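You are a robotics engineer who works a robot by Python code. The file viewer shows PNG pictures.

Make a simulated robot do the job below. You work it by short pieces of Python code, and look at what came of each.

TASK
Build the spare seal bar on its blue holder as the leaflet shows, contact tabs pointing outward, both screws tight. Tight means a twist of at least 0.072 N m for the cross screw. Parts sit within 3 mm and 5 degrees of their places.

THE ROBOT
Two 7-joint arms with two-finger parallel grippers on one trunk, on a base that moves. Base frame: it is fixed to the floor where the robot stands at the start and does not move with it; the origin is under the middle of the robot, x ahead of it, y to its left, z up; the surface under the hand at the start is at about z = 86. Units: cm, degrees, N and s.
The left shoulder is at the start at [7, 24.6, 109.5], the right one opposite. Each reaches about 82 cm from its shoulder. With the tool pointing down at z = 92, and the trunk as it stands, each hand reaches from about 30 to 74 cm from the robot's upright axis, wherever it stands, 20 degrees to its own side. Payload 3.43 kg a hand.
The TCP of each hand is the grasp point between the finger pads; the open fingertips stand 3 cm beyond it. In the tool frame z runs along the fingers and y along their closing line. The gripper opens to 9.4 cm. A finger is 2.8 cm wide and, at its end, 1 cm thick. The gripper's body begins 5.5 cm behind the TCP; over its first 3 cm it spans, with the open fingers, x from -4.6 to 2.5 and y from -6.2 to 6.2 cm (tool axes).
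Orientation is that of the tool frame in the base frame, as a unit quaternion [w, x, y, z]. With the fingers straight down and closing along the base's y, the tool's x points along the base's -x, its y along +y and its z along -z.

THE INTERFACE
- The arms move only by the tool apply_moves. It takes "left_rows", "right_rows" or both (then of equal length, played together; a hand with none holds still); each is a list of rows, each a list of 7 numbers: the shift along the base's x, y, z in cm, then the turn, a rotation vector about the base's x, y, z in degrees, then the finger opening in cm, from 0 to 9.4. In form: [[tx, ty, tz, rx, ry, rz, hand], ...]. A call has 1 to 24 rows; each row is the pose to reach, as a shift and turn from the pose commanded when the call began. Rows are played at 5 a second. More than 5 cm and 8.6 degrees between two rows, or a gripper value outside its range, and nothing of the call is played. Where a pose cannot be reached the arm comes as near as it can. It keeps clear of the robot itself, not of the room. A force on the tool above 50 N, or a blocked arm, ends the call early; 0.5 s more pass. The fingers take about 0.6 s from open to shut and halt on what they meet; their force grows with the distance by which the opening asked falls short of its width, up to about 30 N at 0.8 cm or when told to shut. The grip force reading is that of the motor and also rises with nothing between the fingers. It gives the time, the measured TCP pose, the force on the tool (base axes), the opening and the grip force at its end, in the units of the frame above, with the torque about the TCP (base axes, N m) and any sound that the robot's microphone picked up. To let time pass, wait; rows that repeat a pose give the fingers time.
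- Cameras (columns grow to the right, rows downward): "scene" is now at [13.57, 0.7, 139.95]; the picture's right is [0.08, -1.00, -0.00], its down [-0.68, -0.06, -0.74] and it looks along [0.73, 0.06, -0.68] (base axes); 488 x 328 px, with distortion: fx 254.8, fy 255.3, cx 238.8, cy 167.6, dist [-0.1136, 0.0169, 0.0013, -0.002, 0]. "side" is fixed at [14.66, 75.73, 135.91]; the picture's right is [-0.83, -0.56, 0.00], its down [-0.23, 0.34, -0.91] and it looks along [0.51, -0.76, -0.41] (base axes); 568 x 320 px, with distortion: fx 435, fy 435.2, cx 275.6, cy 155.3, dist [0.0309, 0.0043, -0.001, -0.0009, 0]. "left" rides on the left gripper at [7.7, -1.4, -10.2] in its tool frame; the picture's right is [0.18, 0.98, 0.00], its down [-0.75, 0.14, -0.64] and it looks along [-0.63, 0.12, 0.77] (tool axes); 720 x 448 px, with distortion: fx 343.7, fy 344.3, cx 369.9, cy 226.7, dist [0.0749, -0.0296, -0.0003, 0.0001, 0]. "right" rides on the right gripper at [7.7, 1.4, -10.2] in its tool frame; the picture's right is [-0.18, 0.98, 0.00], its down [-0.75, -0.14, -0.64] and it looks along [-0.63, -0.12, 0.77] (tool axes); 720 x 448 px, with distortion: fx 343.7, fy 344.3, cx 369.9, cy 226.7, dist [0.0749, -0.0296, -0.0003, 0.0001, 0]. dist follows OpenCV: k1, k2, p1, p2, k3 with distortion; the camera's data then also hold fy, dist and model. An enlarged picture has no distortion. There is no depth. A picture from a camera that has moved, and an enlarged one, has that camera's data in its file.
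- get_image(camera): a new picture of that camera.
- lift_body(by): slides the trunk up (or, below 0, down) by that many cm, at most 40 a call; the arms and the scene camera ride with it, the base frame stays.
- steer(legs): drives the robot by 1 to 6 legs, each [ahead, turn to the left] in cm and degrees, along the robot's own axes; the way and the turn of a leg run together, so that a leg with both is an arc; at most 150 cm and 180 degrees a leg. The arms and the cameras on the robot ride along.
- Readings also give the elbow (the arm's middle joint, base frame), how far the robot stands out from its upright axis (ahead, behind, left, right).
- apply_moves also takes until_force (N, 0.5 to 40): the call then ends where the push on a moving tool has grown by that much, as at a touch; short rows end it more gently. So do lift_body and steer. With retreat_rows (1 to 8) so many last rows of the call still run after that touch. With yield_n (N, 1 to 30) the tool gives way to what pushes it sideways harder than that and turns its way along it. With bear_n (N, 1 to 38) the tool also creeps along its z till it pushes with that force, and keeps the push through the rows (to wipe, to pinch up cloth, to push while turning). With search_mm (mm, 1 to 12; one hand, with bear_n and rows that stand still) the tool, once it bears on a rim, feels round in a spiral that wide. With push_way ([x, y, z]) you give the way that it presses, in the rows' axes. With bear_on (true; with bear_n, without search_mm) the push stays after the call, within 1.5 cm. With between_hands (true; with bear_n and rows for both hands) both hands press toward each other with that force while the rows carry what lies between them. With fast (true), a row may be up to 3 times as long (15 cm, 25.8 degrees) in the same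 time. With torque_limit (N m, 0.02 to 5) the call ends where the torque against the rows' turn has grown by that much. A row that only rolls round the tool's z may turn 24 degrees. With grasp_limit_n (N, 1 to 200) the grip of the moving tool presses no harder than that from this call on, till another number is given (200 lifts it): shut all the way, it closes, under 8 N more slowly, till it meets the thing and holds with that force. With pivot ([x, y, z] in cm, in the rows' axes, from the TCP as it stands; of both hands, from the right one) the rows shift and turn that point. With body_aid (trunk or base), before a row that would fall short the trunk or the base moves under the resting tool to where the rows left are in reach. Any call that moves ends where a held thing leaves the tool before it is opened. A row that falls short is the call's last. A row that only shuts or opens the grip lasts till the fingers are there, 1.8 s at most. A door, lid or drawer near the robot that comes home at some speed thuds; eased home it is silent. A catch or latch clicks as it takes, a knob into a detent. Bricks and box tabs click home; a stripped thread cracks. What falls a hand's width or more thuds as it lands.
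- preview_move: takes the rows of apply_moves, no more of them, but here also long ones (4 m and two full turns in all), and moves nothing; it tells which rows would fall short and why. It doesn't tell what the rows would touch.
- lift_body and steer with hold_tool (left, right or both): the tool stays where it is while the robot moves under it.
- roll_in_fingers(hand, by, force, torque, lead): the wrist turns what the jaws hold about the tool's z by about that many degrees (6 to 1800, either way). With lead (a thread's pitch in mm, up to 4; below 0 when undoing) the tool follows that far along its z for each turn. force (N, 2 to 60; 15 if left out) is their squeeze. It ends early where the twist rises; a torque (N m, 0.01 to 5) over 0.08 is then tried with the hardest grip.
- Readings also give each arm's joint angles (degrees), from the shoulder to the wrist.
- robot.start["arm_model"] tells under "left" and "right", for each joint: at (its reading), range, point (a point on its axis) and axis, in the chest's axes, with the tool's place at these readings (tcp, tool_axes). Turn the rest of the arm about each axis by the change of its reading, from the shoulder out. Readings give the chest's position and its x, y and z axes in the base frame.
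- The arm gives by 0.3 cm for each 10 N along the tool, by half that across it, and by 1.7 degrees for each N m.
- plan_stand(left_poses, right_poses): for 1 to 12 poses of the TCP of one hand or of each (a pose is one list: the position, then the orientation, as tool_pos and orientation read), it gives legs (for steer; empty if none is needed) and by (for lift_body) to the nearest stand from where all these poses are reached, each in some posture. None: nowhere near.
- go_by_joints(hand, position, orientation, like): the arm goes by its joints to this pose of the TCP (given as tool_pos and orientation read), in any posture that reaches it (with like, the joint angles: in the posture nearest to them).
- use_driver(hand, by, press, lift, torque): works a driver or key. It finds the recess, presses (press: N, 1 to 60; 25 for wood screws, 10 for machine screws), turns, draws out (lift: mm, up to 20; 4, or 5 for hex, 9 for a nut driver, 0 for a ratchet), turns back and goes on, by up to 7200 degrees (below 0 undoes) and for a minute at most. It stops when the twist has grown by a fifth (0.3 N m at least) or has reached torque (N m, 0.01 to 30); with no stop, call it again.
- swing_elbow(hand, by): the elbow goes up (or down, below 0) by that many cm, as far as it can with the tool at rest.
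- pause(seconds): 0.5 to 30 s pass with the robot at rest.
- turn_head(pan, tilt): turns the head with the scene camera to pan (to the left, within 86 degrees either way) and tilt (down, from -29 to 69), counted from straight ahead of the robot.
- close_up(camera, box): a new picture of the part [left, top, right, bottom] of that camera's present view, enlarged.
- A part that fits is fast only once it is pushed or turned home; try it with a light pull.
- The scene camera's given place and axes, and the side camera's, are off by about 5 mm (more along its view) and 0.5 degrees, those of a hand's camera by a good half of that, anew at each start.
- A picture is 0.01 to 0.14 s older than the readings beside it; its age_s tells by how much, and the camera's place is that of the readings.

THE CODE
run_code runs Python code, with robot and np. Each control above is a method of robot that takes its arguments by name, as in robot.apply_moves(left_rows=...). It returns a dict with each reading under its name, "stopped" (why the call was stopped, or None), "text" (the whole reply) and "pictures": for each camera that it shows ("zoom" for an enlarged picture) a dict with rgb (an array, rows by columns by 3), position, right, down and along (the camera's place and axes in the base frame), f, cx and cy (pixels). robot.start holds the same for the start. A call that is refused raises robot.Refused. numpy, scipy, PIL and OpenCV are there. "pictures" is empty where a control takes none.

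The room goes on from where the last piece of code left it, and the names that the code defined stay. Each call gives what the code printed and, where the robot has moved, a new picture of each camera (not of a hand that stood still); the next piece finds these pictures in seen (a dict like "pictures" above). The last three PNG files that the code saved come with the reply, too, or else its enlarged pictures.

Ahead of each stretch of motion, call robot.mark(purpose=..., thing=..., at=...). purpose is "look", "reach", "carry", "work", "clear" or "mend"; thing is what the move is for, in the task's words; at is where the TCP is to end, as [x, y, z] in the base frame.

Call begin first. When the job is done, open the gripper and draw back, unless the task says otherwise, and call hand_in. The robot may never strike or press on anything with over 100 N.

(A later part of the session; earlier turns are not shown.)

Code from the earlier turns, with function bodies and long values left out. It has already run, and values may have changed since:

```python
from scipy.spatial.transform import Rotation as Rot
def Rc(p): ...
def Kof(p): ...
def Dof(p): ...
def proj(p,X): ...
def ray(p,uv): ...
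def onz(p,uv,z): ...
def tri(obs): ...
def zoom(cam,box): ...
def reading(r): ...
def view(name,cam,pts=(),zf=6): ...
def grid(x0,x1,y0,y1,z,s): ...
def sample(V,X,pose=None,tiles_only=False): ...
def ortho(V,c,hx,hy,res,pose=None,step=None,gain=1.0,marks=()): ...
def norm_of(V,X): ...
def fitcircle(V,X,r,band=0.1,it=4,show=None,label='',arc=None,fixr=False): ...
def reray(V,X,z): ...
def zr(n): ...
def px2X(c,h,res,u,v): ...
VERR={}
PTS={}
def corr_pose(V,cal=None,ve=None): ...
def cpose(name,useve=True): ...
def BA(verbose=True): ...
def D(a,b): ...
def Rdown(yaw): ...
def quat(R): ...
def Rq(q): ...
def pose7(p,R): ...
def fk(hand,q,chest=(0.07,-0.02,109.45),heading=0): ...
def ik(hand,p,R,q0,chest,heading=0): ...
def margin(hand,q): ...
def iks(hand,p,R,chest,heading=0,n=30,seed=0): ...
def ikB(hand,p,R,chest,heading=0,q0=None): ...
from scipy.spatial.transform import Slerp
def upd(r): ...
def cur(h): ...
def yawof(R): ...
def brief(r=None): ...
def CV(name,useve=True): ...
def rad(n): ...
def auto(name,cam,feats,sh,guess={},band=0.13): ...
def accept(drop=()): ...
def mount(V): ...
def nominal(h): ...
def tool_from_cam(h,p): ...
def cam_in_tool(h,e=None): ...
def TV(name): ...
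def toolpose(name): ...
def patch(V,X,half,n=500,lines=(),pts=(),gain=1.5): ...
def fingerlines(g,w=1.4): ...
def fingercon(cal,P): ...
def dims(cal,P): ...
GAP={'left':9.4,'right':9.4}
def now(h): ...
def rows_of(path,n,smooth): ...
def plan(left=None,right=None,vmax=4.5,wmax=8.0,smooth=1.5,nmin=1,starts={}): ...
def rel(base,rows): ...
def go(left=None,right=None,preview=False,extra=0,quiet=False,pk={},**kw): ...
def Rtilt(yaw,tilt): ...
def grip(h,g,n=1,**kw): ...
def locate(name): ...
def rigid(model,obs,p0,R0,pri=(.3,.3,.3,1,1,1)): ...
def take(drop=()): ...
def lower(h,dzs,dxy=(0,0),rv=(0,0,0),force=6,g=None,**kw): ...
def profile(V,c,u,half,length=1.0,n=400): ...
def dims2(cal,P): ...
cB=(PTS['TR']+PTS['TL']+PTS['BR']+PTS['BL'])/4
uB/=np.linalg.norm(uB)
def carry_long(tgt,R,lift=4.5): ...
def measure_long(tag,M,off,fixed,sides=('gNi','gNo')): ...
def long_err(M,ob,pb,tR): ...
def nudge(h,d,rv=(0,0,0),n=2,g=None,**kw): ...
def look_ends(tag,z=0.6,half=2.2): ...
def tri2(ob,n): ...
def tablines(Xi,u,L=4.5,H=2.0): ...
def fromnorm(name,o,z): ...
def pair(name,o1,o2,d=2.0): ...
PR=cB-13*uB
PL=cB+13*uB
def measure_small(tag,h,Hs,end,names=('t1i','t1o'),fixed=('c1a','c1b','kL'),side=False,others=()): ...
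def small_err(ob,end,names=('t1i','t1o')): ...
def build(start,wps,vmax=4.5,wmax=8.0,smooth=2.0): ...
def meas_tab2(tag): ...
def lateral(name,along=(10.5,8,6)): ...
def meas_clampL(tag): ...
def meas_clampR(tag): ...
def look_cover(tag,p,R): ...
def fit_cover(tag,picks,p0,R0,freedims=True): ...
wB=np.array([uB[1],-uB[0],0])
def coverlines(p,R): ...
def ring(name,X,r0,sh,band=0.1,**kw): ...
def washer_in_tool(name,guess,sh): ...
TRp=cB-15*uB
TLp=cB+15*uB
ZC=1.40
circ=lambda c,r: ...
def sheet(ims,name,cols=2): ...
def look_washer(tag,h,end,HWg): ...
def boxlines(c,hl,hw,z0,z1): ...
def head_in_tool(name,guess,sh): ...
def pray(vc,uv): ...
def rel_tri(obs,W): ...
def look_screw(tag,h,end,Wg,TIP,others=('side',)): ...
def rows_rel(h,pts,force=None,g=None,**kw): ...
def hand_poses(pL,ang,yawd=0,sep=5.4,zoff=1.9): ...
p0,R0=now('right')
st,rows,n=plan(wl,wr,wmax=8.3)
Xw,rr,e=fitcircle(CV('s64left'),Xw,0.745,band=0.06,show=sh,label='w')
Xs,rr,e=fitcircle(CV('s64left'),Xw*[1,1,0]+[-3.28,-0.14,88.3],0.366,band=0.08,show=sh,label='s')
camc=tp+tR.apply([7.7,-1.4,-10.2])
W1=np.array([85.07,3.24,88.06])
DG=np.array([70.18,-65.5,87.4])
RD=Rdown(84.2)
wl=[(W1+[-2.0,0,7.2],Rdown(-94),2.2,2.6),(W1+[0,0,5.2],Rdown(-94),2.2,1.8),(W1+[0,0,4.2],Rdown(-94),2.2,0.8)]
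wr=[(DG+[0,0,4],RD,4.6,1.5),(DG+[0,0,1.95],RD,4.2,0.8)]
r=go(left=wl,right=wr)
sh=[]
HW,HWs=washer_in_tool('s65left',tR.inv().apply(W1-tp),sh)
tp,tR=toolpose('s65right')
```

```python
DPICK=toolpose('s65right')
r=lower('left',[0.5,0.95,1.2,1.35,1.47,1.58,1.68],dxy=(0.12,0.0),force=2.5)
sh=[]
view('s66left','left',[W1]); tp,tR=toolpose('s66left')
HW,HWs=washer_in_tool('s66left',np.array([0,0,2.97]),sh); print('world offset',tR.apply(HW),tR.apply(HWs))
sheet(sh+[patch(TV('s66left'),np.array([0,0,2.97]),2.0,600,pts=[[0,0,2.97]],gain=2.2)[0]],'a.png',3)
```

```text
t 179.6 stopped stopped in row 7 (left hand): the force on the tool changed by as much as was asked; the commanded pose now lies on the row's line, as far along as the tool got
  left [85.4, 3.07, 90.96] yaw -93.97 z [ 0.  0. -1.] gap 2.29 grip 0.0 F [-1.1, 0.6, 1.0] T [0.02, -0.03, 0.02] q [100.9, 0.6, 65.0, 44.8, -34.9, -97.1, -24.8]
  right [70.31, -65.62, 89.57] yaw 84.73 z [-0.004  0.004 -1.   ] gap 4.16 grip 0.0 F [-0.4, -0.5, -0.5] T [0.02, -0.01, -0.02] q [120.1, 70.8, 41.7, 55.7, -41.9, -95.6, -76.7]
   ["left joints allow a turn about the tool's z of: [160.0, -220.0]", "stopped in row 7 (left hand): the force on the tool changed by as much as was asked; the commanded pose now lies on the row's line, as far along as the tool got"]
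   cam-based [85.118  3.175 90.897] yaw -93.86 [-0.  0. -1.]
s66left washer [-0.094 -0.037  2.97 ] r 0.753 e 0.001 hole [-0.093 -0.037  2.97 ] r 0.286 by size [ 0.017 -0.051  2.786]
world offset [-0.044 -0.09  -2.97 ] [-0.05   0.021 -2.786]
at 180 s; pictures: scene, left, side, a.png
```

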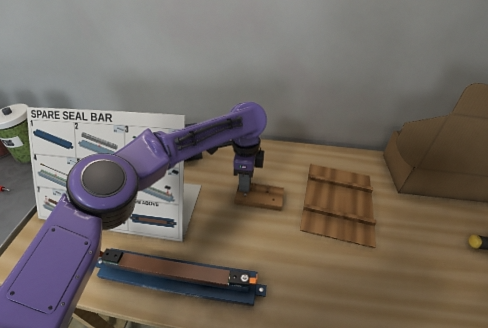

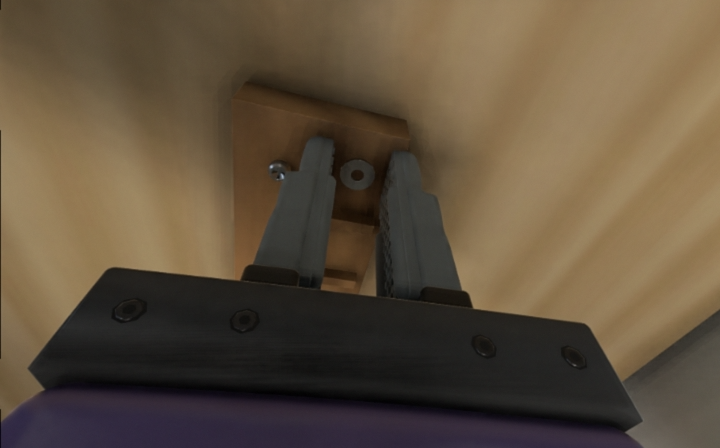

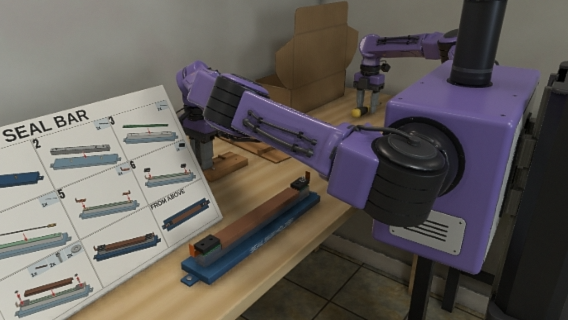

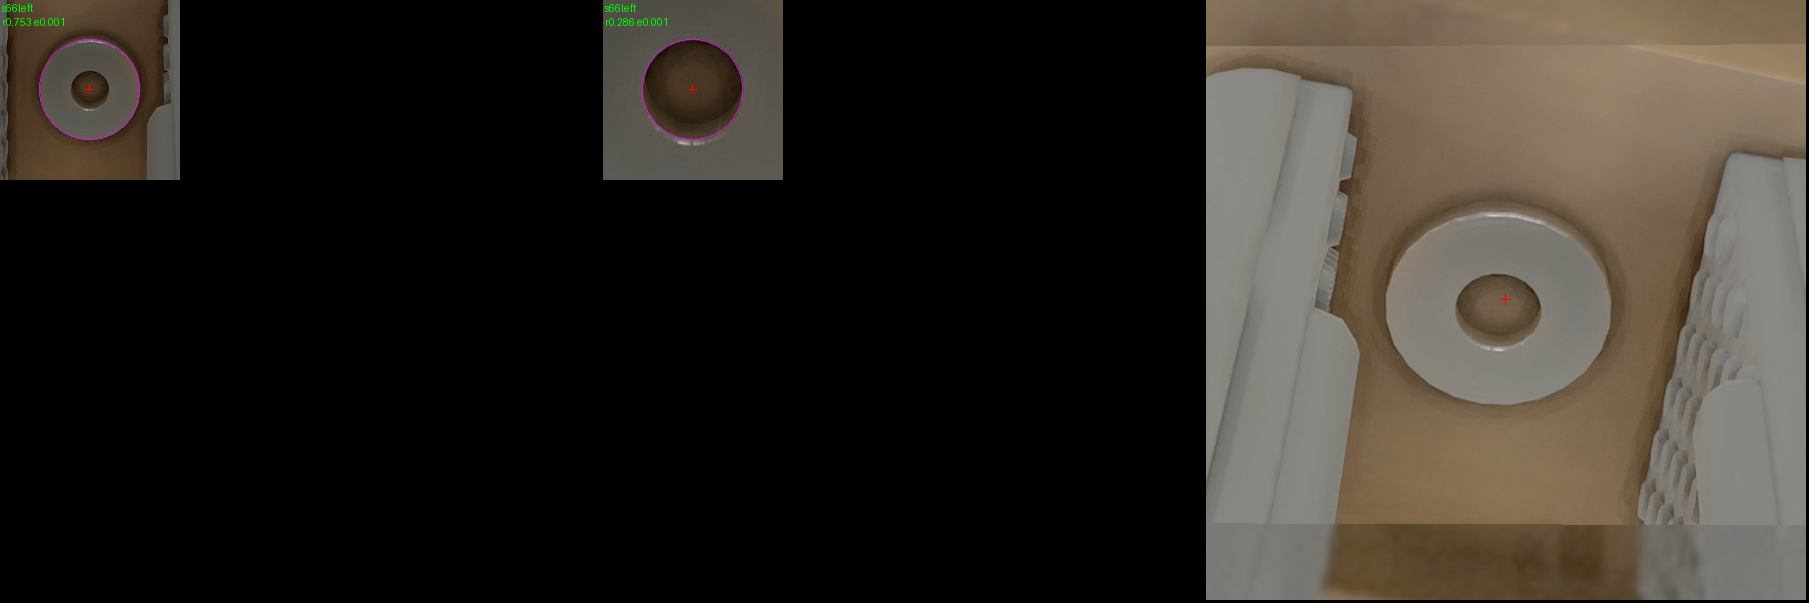

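```python
r=upd(robot.apply_moves(left_rows=[[0,0,0,0,0,0,2.2],[0,0,0,0,0,0,2.2],[0,0,0,0,0,0,0]],bear_n=3,grasp_limit_n=12)); GAP['left']=0; brief()
r=grip('right',0,grasp_limit_n=200)
sh=[]
view('s67left','left',[W1]); tp,tR=toolpose('s67left')
HW,HWs=washer_in_tool('s67left',np.array([-0.05,0,2.93]),sh)
view('s67right','right',[DG+[0.09*k,k,0] for k in (-7,-4,-1,2,5)])
DPICK=toolpose('s67right'); print(DPICK[0],yawof(DPICK[1]))
sheet(sh+[patch(TV('s67left'),np.array([0,0,2.97]),2.0,600,pts=[[0,0,2.97]],gain=2.2)[0],ortho(CV('s67right'),np.array([70.2,-66.5,87.4]),4,6,0.02,step=1,gain=1.8,marks=[DPICK[0]])],'a.png',3)
```

```text
t 180.9 stopped None
  left [85.44, 3.03, 90.96] yaw -93.97 z [ 0.  0. -1.] gap 1.41 grip 13.6 F [0.9, 0.1, 2.3] T [0.0, -0.01, -0.02] q [100.9, 0.5, 64.9, 44.7, -34.9, -97.0, -24.9]
  right [70.31, -65.63, 89.57] yaw 84.73 z [-0.004  0.004 -1.   ] gap 4.16 grip 0.1 F [0.8, -0.6, 0.2] T [-0.01, 0.0, 0.03] q [120.1, 70.8, 41.7, 55.7, -41.9, -95.6, -76.7]
   ["left joints allow a turn about the tool's z of: [150.0, -220.0]"]
t 181.4 stopped None
  left [85.44, 3.03, 90.96] yaw -93.97 z [ 0.  0. -1.] gap 1.41 grip 13.7 F [0.6, 0.5, 3.0] T [-0.02, 0.03, -0.03] q [100.8, 0.4, 64.9, 44.6, -34.8, -97.1, -24.9]
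  right [70.29, -65.65, 89.53] yaw 84.73 z [-0.004  0.004 -1.   ] gap 2.63 grip 29.7 F [-0.6, 0.0, 0.6] T [-0.01, 0.0, 0.02] q [120.1, 70.8, 41.7, 55.7, -41.8, -95.6, -76.8]
   ["right joints allow a turn about the tool's z of: [280.0, -100.0]"]
s67left washer [-0.078  0.033  2.93 ] r 0.763 e 0.010 hole [-0.062  0.025  2.93 ] r 0.291 by size [0.136 0.004 2.578]
[ 70.219 -65.608  89.516] 84.57353634206623
at 181 s; pictures: scene, right, left, side, a.png
```

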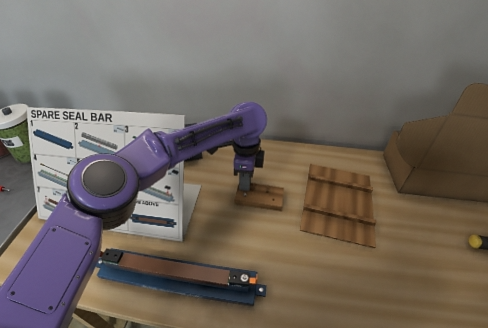

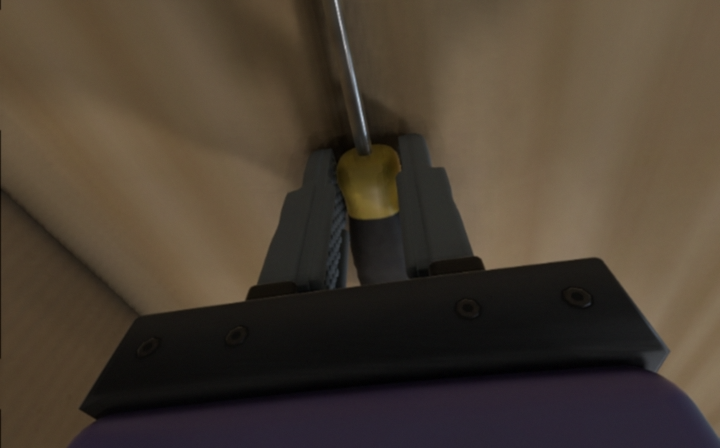

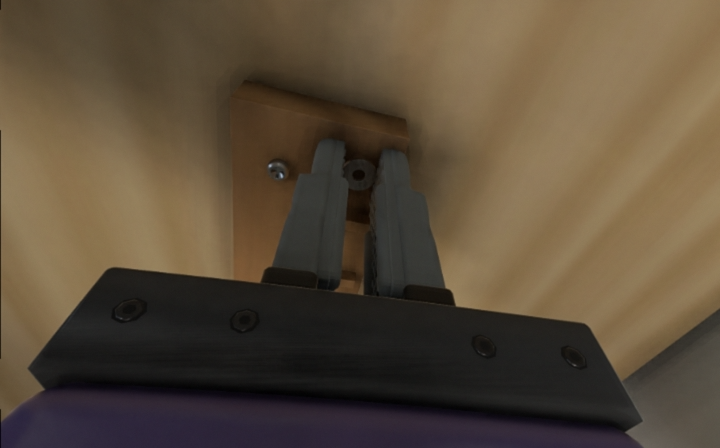

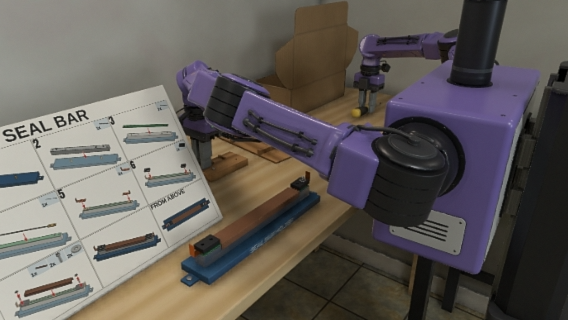

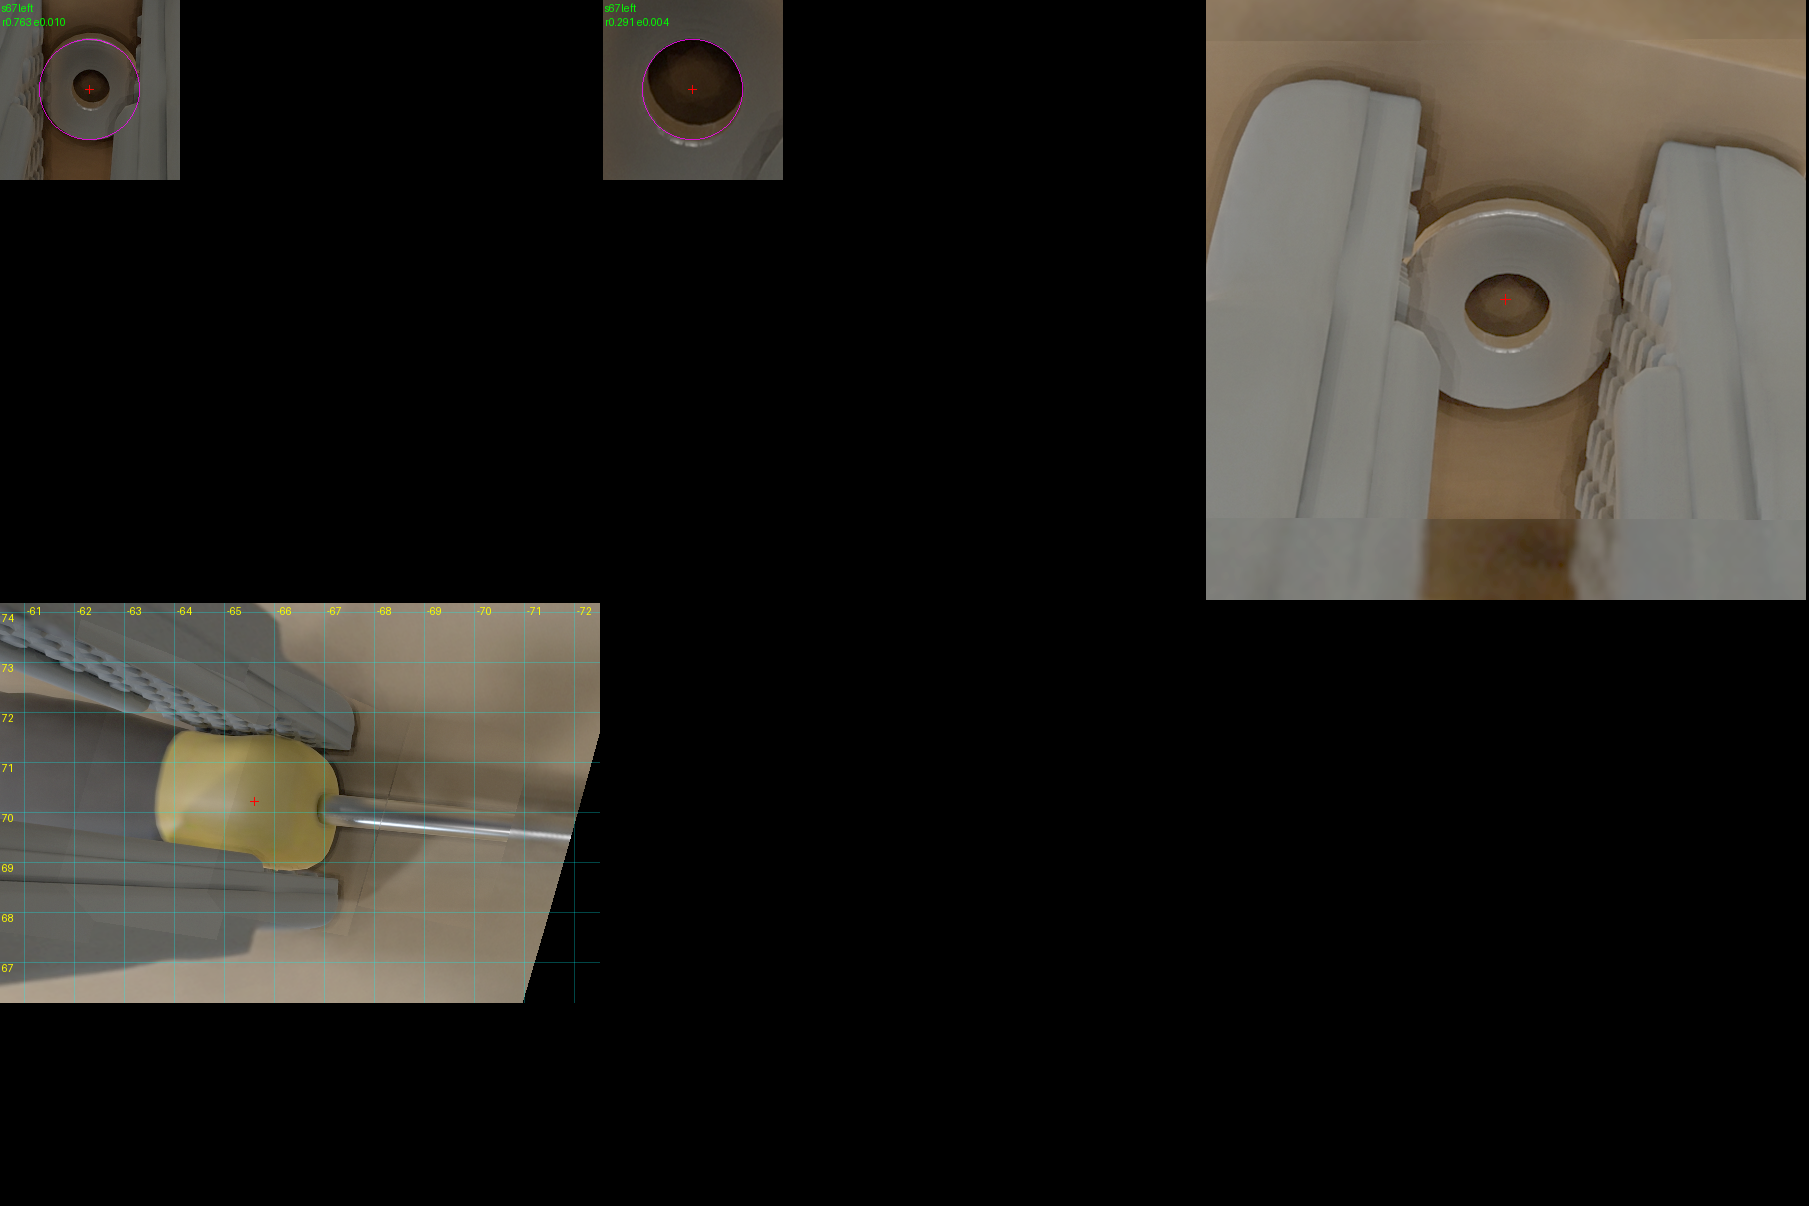

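```python
HW=np.array([-0.062,0.025,2.93])
pl0,Rl0=now('left'); pr0,Rr0=now('right')
RLw=Rdown(-94)
tl=TLp+[0,0,ZC+0.17]-RLw.apply(HW)+[0,0,1.3]
wl=[(pl0+[0,0,0.5],Rl0,0,0.5),(pl0+[0,0,2.5],Rl0,0,1.3),(np.array([80,3.1,97.5]),RLw,0,3.0),(np.array([69,5,99]),RLw,0,4.0),(np.array([61,17,99]),RLw,0,4.0),(tl+[0.1,-2.5,2],RLw,0,3.5),(tl+[0,0,0.5],RLw,0,1.8),(tl,RLw,0,0.6)]
RH=Rr0*Rot.from_euler('y',-40.6,degrees=True)
print(RH.apply([np.cos(.077),0,np.sin(.077)]),RH.as_matrix()[:,2])
ph=np.array([62,-17.5,106])
def mixR(a,b,t): return Slerp([0,1],Rot.concatenate([a,b]))(t)
wr=[(pr0+[0,0,0.8],Rr0,0,0.7),(pr0+[0,0.3,5],Rr0,0,1.8),(np.array([68.5,-56,100]),mixR(Rr0,RH,.15),0,3.2),(np.array([63,-24,105.5]),mixR(Rr0,RH,.9),0,3.4),(ph,RH,0,2.0)]
robot.mark(purpose='carry',thing='washer (left hand) and screwdriver (right hand)',at=[float(tl[0]),float(tl[1]),float(tl[2]-1.2)])
st,rows=go(left=wl,right=wr,preview=True)
```

```text
[-0.069 -0.702 -0.709] [ 0.059  0.65  -0.758]
22 rows: every row is in reach
at 181 s; pictures: scene, side
```

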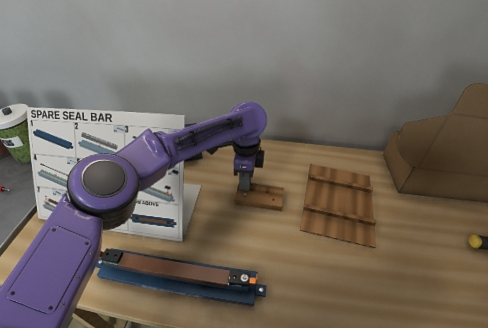

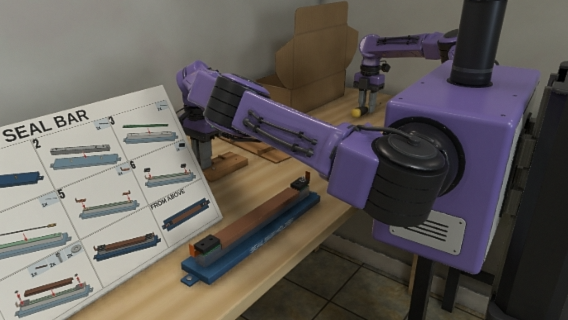

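```python
r=go(left=wl,right=wr)
HW=look_washer('s68','left',1,HW)
view('s68side','side',[TLp+[0,0,2]]); view('s68scene','scene',[TLp+[0,0,2]])
sheet([patch(CV('s68side'),TLp+[0,0,2.2],3,900,gain=2)[0],patch(CV('s68scene'),TLp+[0,0,2.2],3,900,gain=2)[0]],'a.png',2)
```

```text
t 186.3 stopped None
  left [59.2, 31.12, 95.66] yaw -94.13 z [-0.006 -0.003 -1.   ] gap 1.41 grip 13.9 F [-0.4, -0.3, 0.2] T [0.01, 0.01, -0.05] q [141.4, 84.4, 47.3, 132.1, -42.8, -114.6, -10.0]
  right [61.83, -17.47, 106.02] yaw 84.57 z [ 0.061  0.649 -0.759] gap 2.63 grip 29.8 F [-0.4, 0.1, -0.4] T [0.0, -0.03, 0.02] q [148.3, 75.9, 48.5, 126.7, -23.2, -75.1, -21.8]
   ["left joints allow a turn about the tool's z of: [160.0, -190.0]", "right joints allow a turn about the tool's z of: [200.0, -150.0]"]
   left 22 rows; at [58.921 31.289 95.482] yaw -93.94 miss [-0.129  0.022 -0.21 ] [-0.124  0.333  0.063]
   right 22 rows; at [ 61.804 -17.53  106.019] yaw 84.65 miss [-0.196 -0.03   0.019] [-0.064  0.067  0.08 ]
s68left kL [59.247 34.945 86.687] d [-0.028  0.033] r 0.415 e 0.008
locate s68left [ 0.022 -0.024  0.006 -0.017 -0.014  0.003] res 0.001965054997607887
s68left washer [-0.018  0.11   2.93 ] r 0.842 e 0.012 hole [-0.059  0.025  2.93 ] r 0.293 by size [ 0.9   -0.023  1.404]
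washer - thread [-0.034  0.026  2.668]
at 186 s; pictures: scene, right, left, side, b.png, a.png
```

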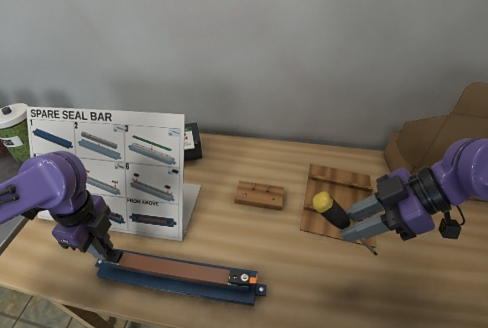

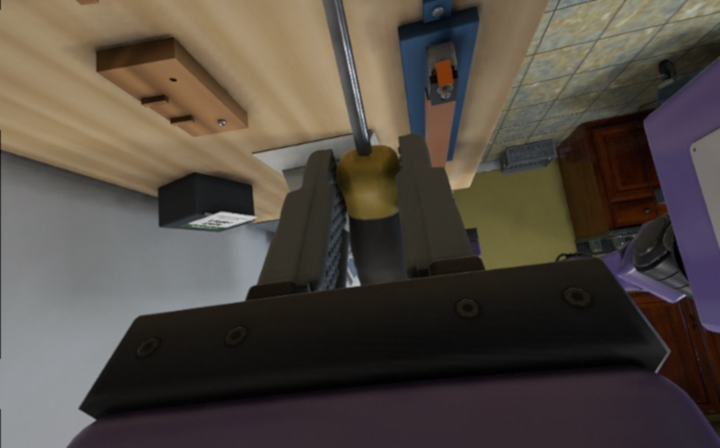

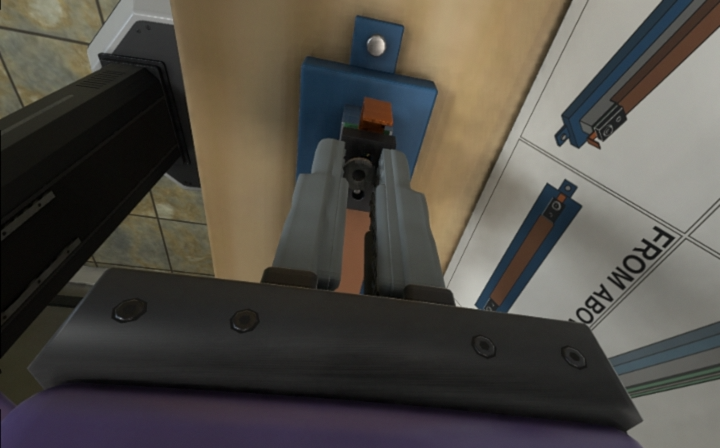

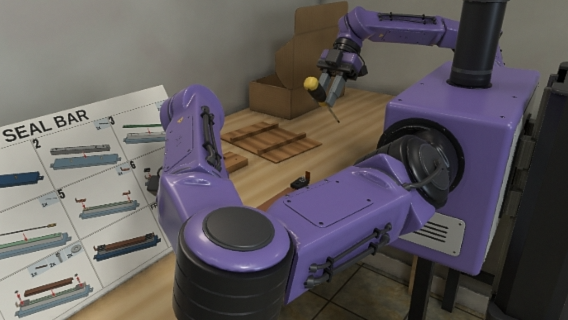

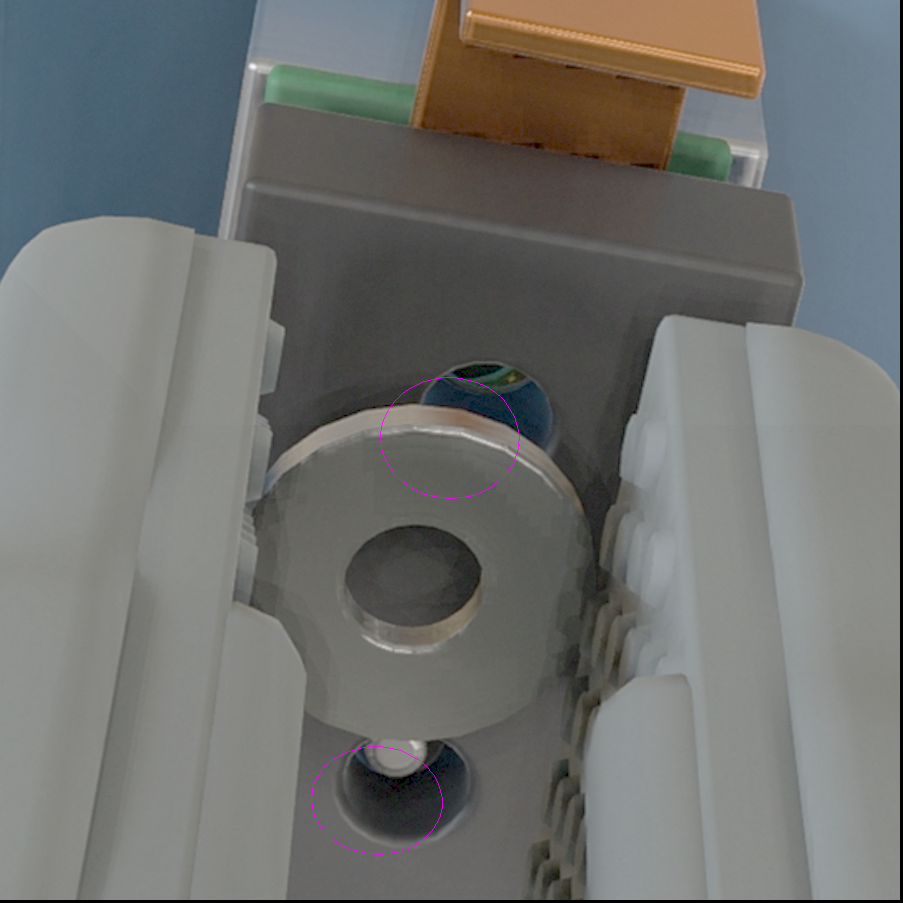

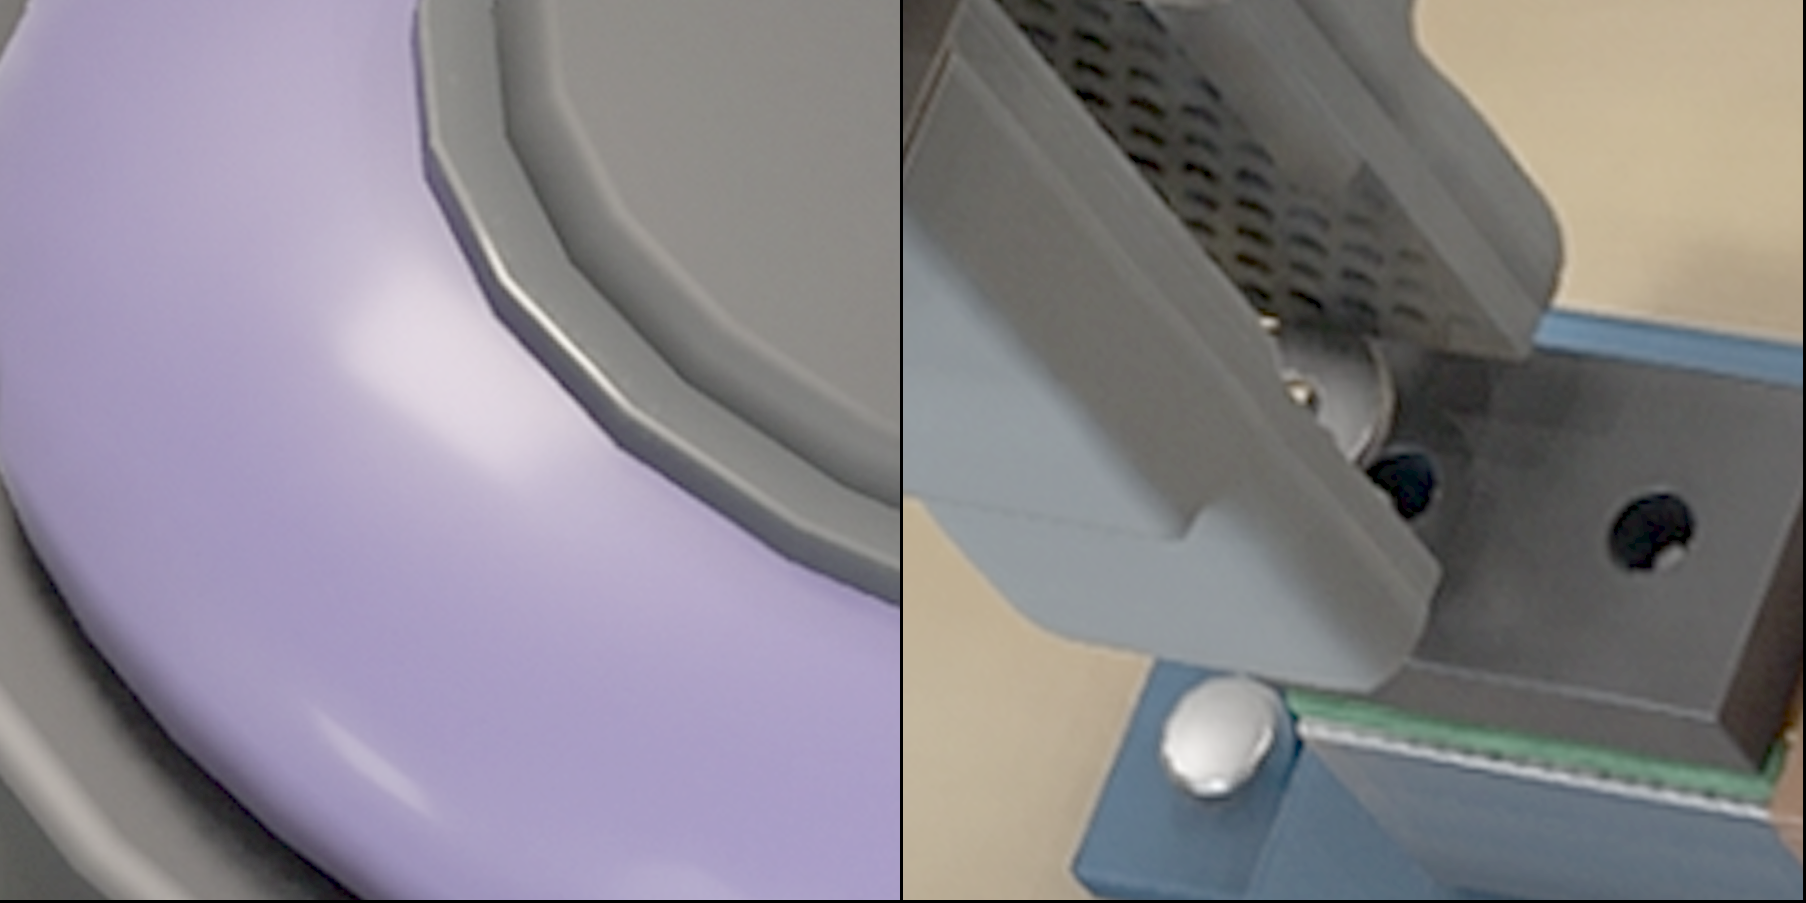

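```python
sh=[]
V=CV('s68left')
view('s68left','left',[TLp+[0,0,0.3]+1.3*uB,TLp+[0,0,2.4]+2.4*uB,PL+[0,0,1]])
V=CV('s68left')
Ci,rr,e=fitcircle(V,PL+[0.12,0.05,ZC],0.31,band=0.08,show=sh,label='ci'); print('clamp inner',Ci-PL,rr,e)
print('pin',PTS['pL']-PL); Pp,rr,e=fitcircle(V,PTS['pL'],0.16,band=0.06,show=sh,label='p'); print('pin now',Pp-PL,rr,e)
bar=lambda z,hw,L:[cB+[0,0,z]+13*uB-hw*wB,cB+[0,0,z]+L*uB-hw*wB,cB+[0,0,z]+L*uB+hw*wB,cB+[0,0,z]+13*uB+hw*wB]
ims=[patch(V,TLp+[0,0,1.0]+0.3*uB,2.6,950,gain=2.2,lines=[bar(0,1.25,16.2),bar(ZC,1.25,16),bar(.4,.6,17.4),circ(TLp+[0.17,0.09,ZC],.31)],pts=[PTS['pL']])[0]]
for k in ['s50left','s52left','s53left','s58left']:
    ims.append(patch(CV(k),TLp+[0,0,1.0],3,470,gain=2.2,lines=[circ(TLp+[0,0,ZC],.31),circ(PL+[0,0,ZC],.31)])[0])
g=np.vstack([np.hstack(ims[1:3]),np.hstack(ims[3:5])])
sheet([ims[0],g],'a.png',2); sheet(sh,'b.png',4)
```

```text
clamp inner [0.103 0.075 1.4  ] 0.29772847984377493 0.0068431331792155325
pin [-0.308 -4.492 -0.756]
pin now [-0.224 -4.507 -0.756] 0.15078854939767872 0.013166951110366504
at 186 s; pictures: a.png, b.png
```

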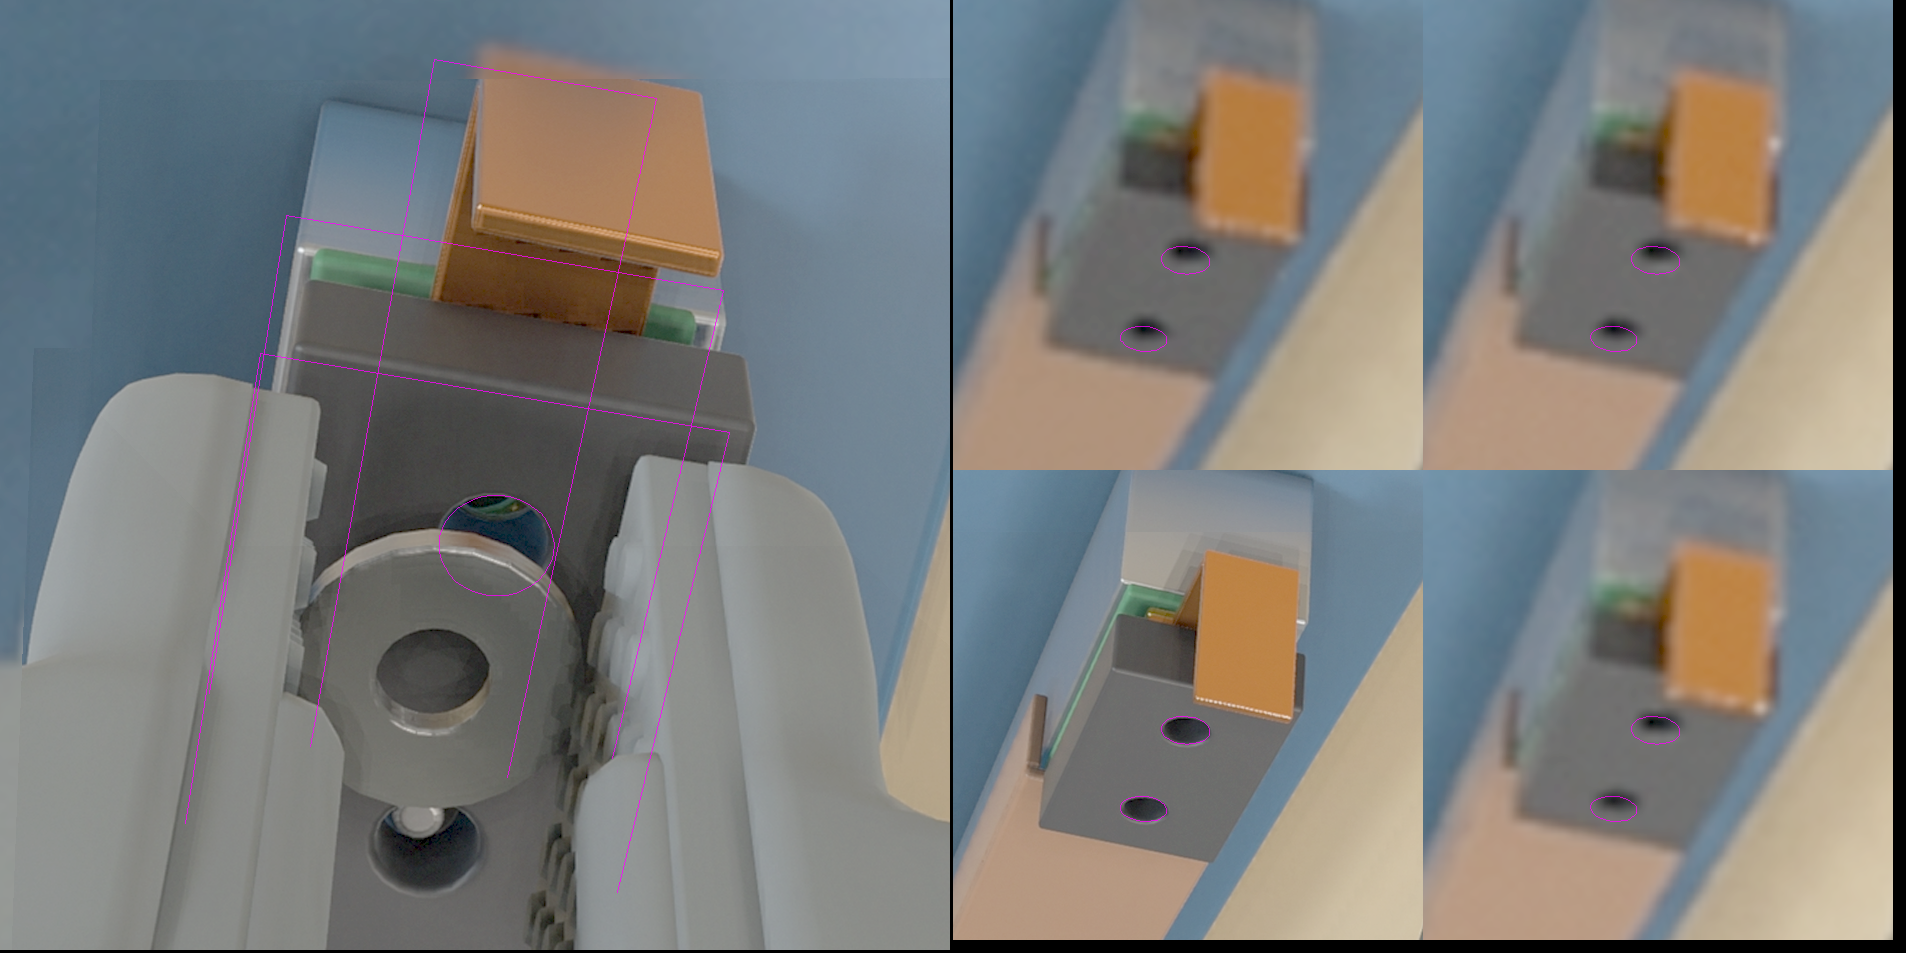

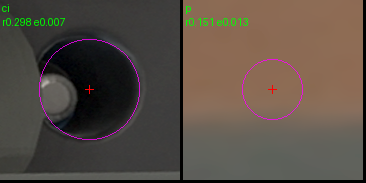

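```python
ims=[]
for k in ['s59left','s60left','s61left','s62left','s63left']:
    VERR.pop(k,None)
    ims.append(patch(CV(k),TLp+[0,0,1.0],3,390,gain=2.2,lines=[circ(TLp+[0,0,ZC],.31),circ(PL+[0,0,ZC],.31)])[0])
sheet(ims,'a.png',5)
view('s68scene','scene',[PL+[0,0,1],PL-2*uB,TRp+[0,0,1.5],cB,cB+6*uB,cB-6*uB]); 
view('s68right','right',[TRp+[0,0,1.5]])
sheet([patch(CV('s68scene'),PL+[0,0,.7],4,640,gain=2)[0],patch(CV('s68scene'),PR+[0,0,.7],4,640,gain=2)[0],patch(CV('s68right'),TRp+[0,0,1.2],3,640,gain=2)[0]],'b.png',3)
```

```text
at 186 s; pictures: a.png, b.png
```

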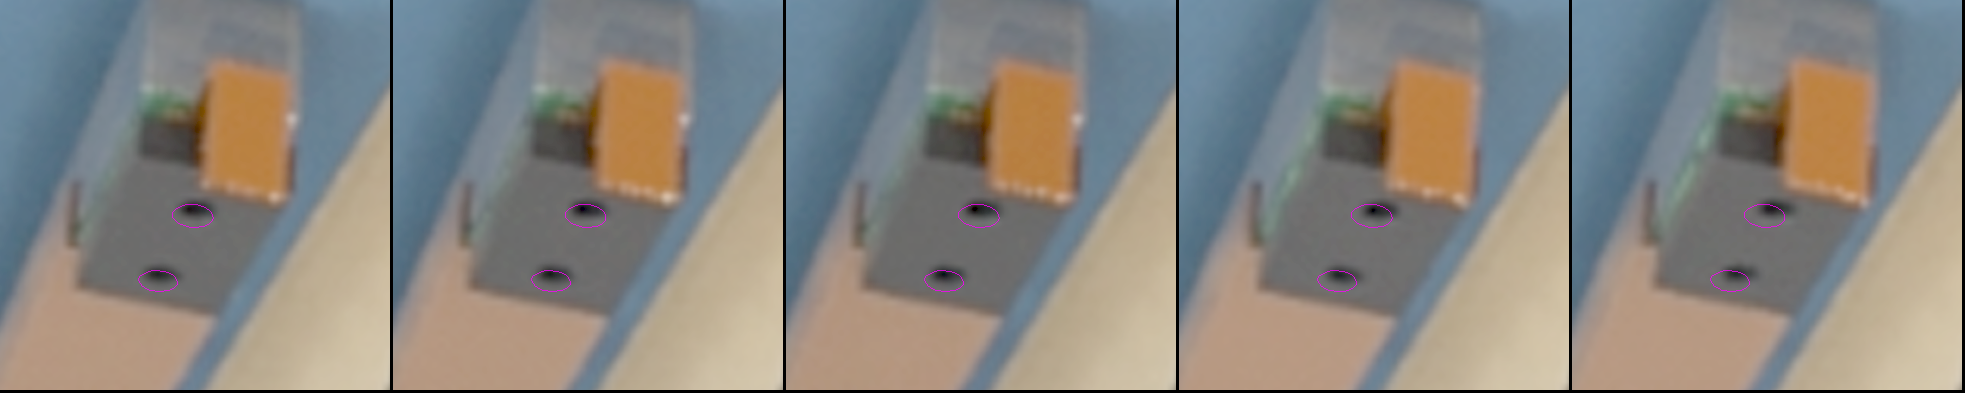

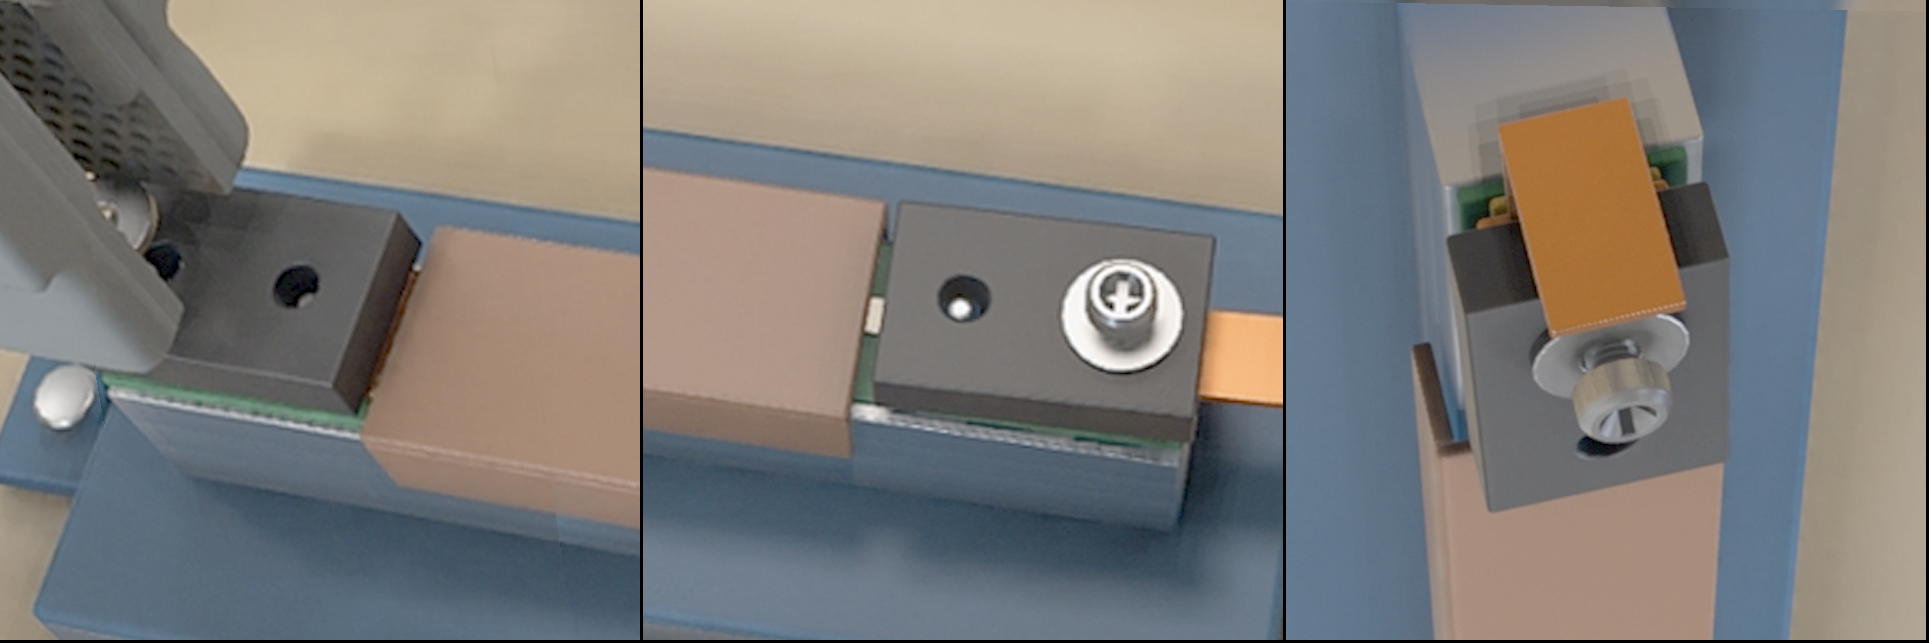

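```python
HW=np.array([-0.059,0.025,2.93]); PTS['cLi2']=Ci.copy()
def washer_now(tag):
    sh=[]
    auto(tag+'left','left',['kL'],sh); accept(); locate(tag+'left')
    tp,tR=toolpose(tag+'left'); w=tp+tR.apply(HW); print('washer - thread',w-TLp)
    view(tag+'left','left',[w,PL+[0,0,1.4],TLp+[0,0,1]+1.2*uB]); view(tag+'scene','scene',[w])
    V=CV(tag+'left')
    sheet([patch(V,TLp+[0,0,1.3],2.4,950,gain=2.2,lines=[bar(ZC,1.25,16),circ(TLp+[0.17,0.09,ZC],.31),circ(Ci,.31)])[0],patch(CV(tag+'scene'),TLp+[0,0,1.5],2.5,900,gain=2)[0]],'a.png',2)
    return w
r=rows_rel('left',[(0.2,0.06,-0.4),(0.26,0.08,-0.7),(0.26,0.08,-0.88)],force=1.5)
w=washer_now('s69')
```

```text
t 187.3 stopped None
  left [59.42, 31.25, 94.73] yaw -94.13 z [-0.006 -0.003 -1.   ] gap 1.41 grip 13.9 F [0.1, -0.1, -1.5] T [0.01, 0.02, -0.01] q [140.1, 83.7, 46.6, 131.5, -45.1, -112.1, -11.6]
  right [61.82, -17.45, 106.01] yaw 84.69 z [ 0.058  0.649 -0.758] gap 2.63 grip 29.7 F [-0.4, 0.4, -0.3] T [0.0, 0.0, 0.02] q [148.3, 75.8, 48.5, 126.7, -23.2, -75.1, -21.8]
   ["left joints allow a turn about the tool's z of: [160.0, -190.0]"]
   cam-based [59.379 31.218 94.632] yaw -93.89 [-0.007 -0.002 -1.   ]
s69left kL [59.299 34.811 86.687] d [ 0.023 -0.101] r 0.447 e 0.011
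locate s69left [-0.018  0.077 -0.016  0.047  0.012 -0.002] res 0.005222921741613802
washer - thread [0.289 0.035 1.788]
at 187 s; pictures: scene, left, side, a.png
```

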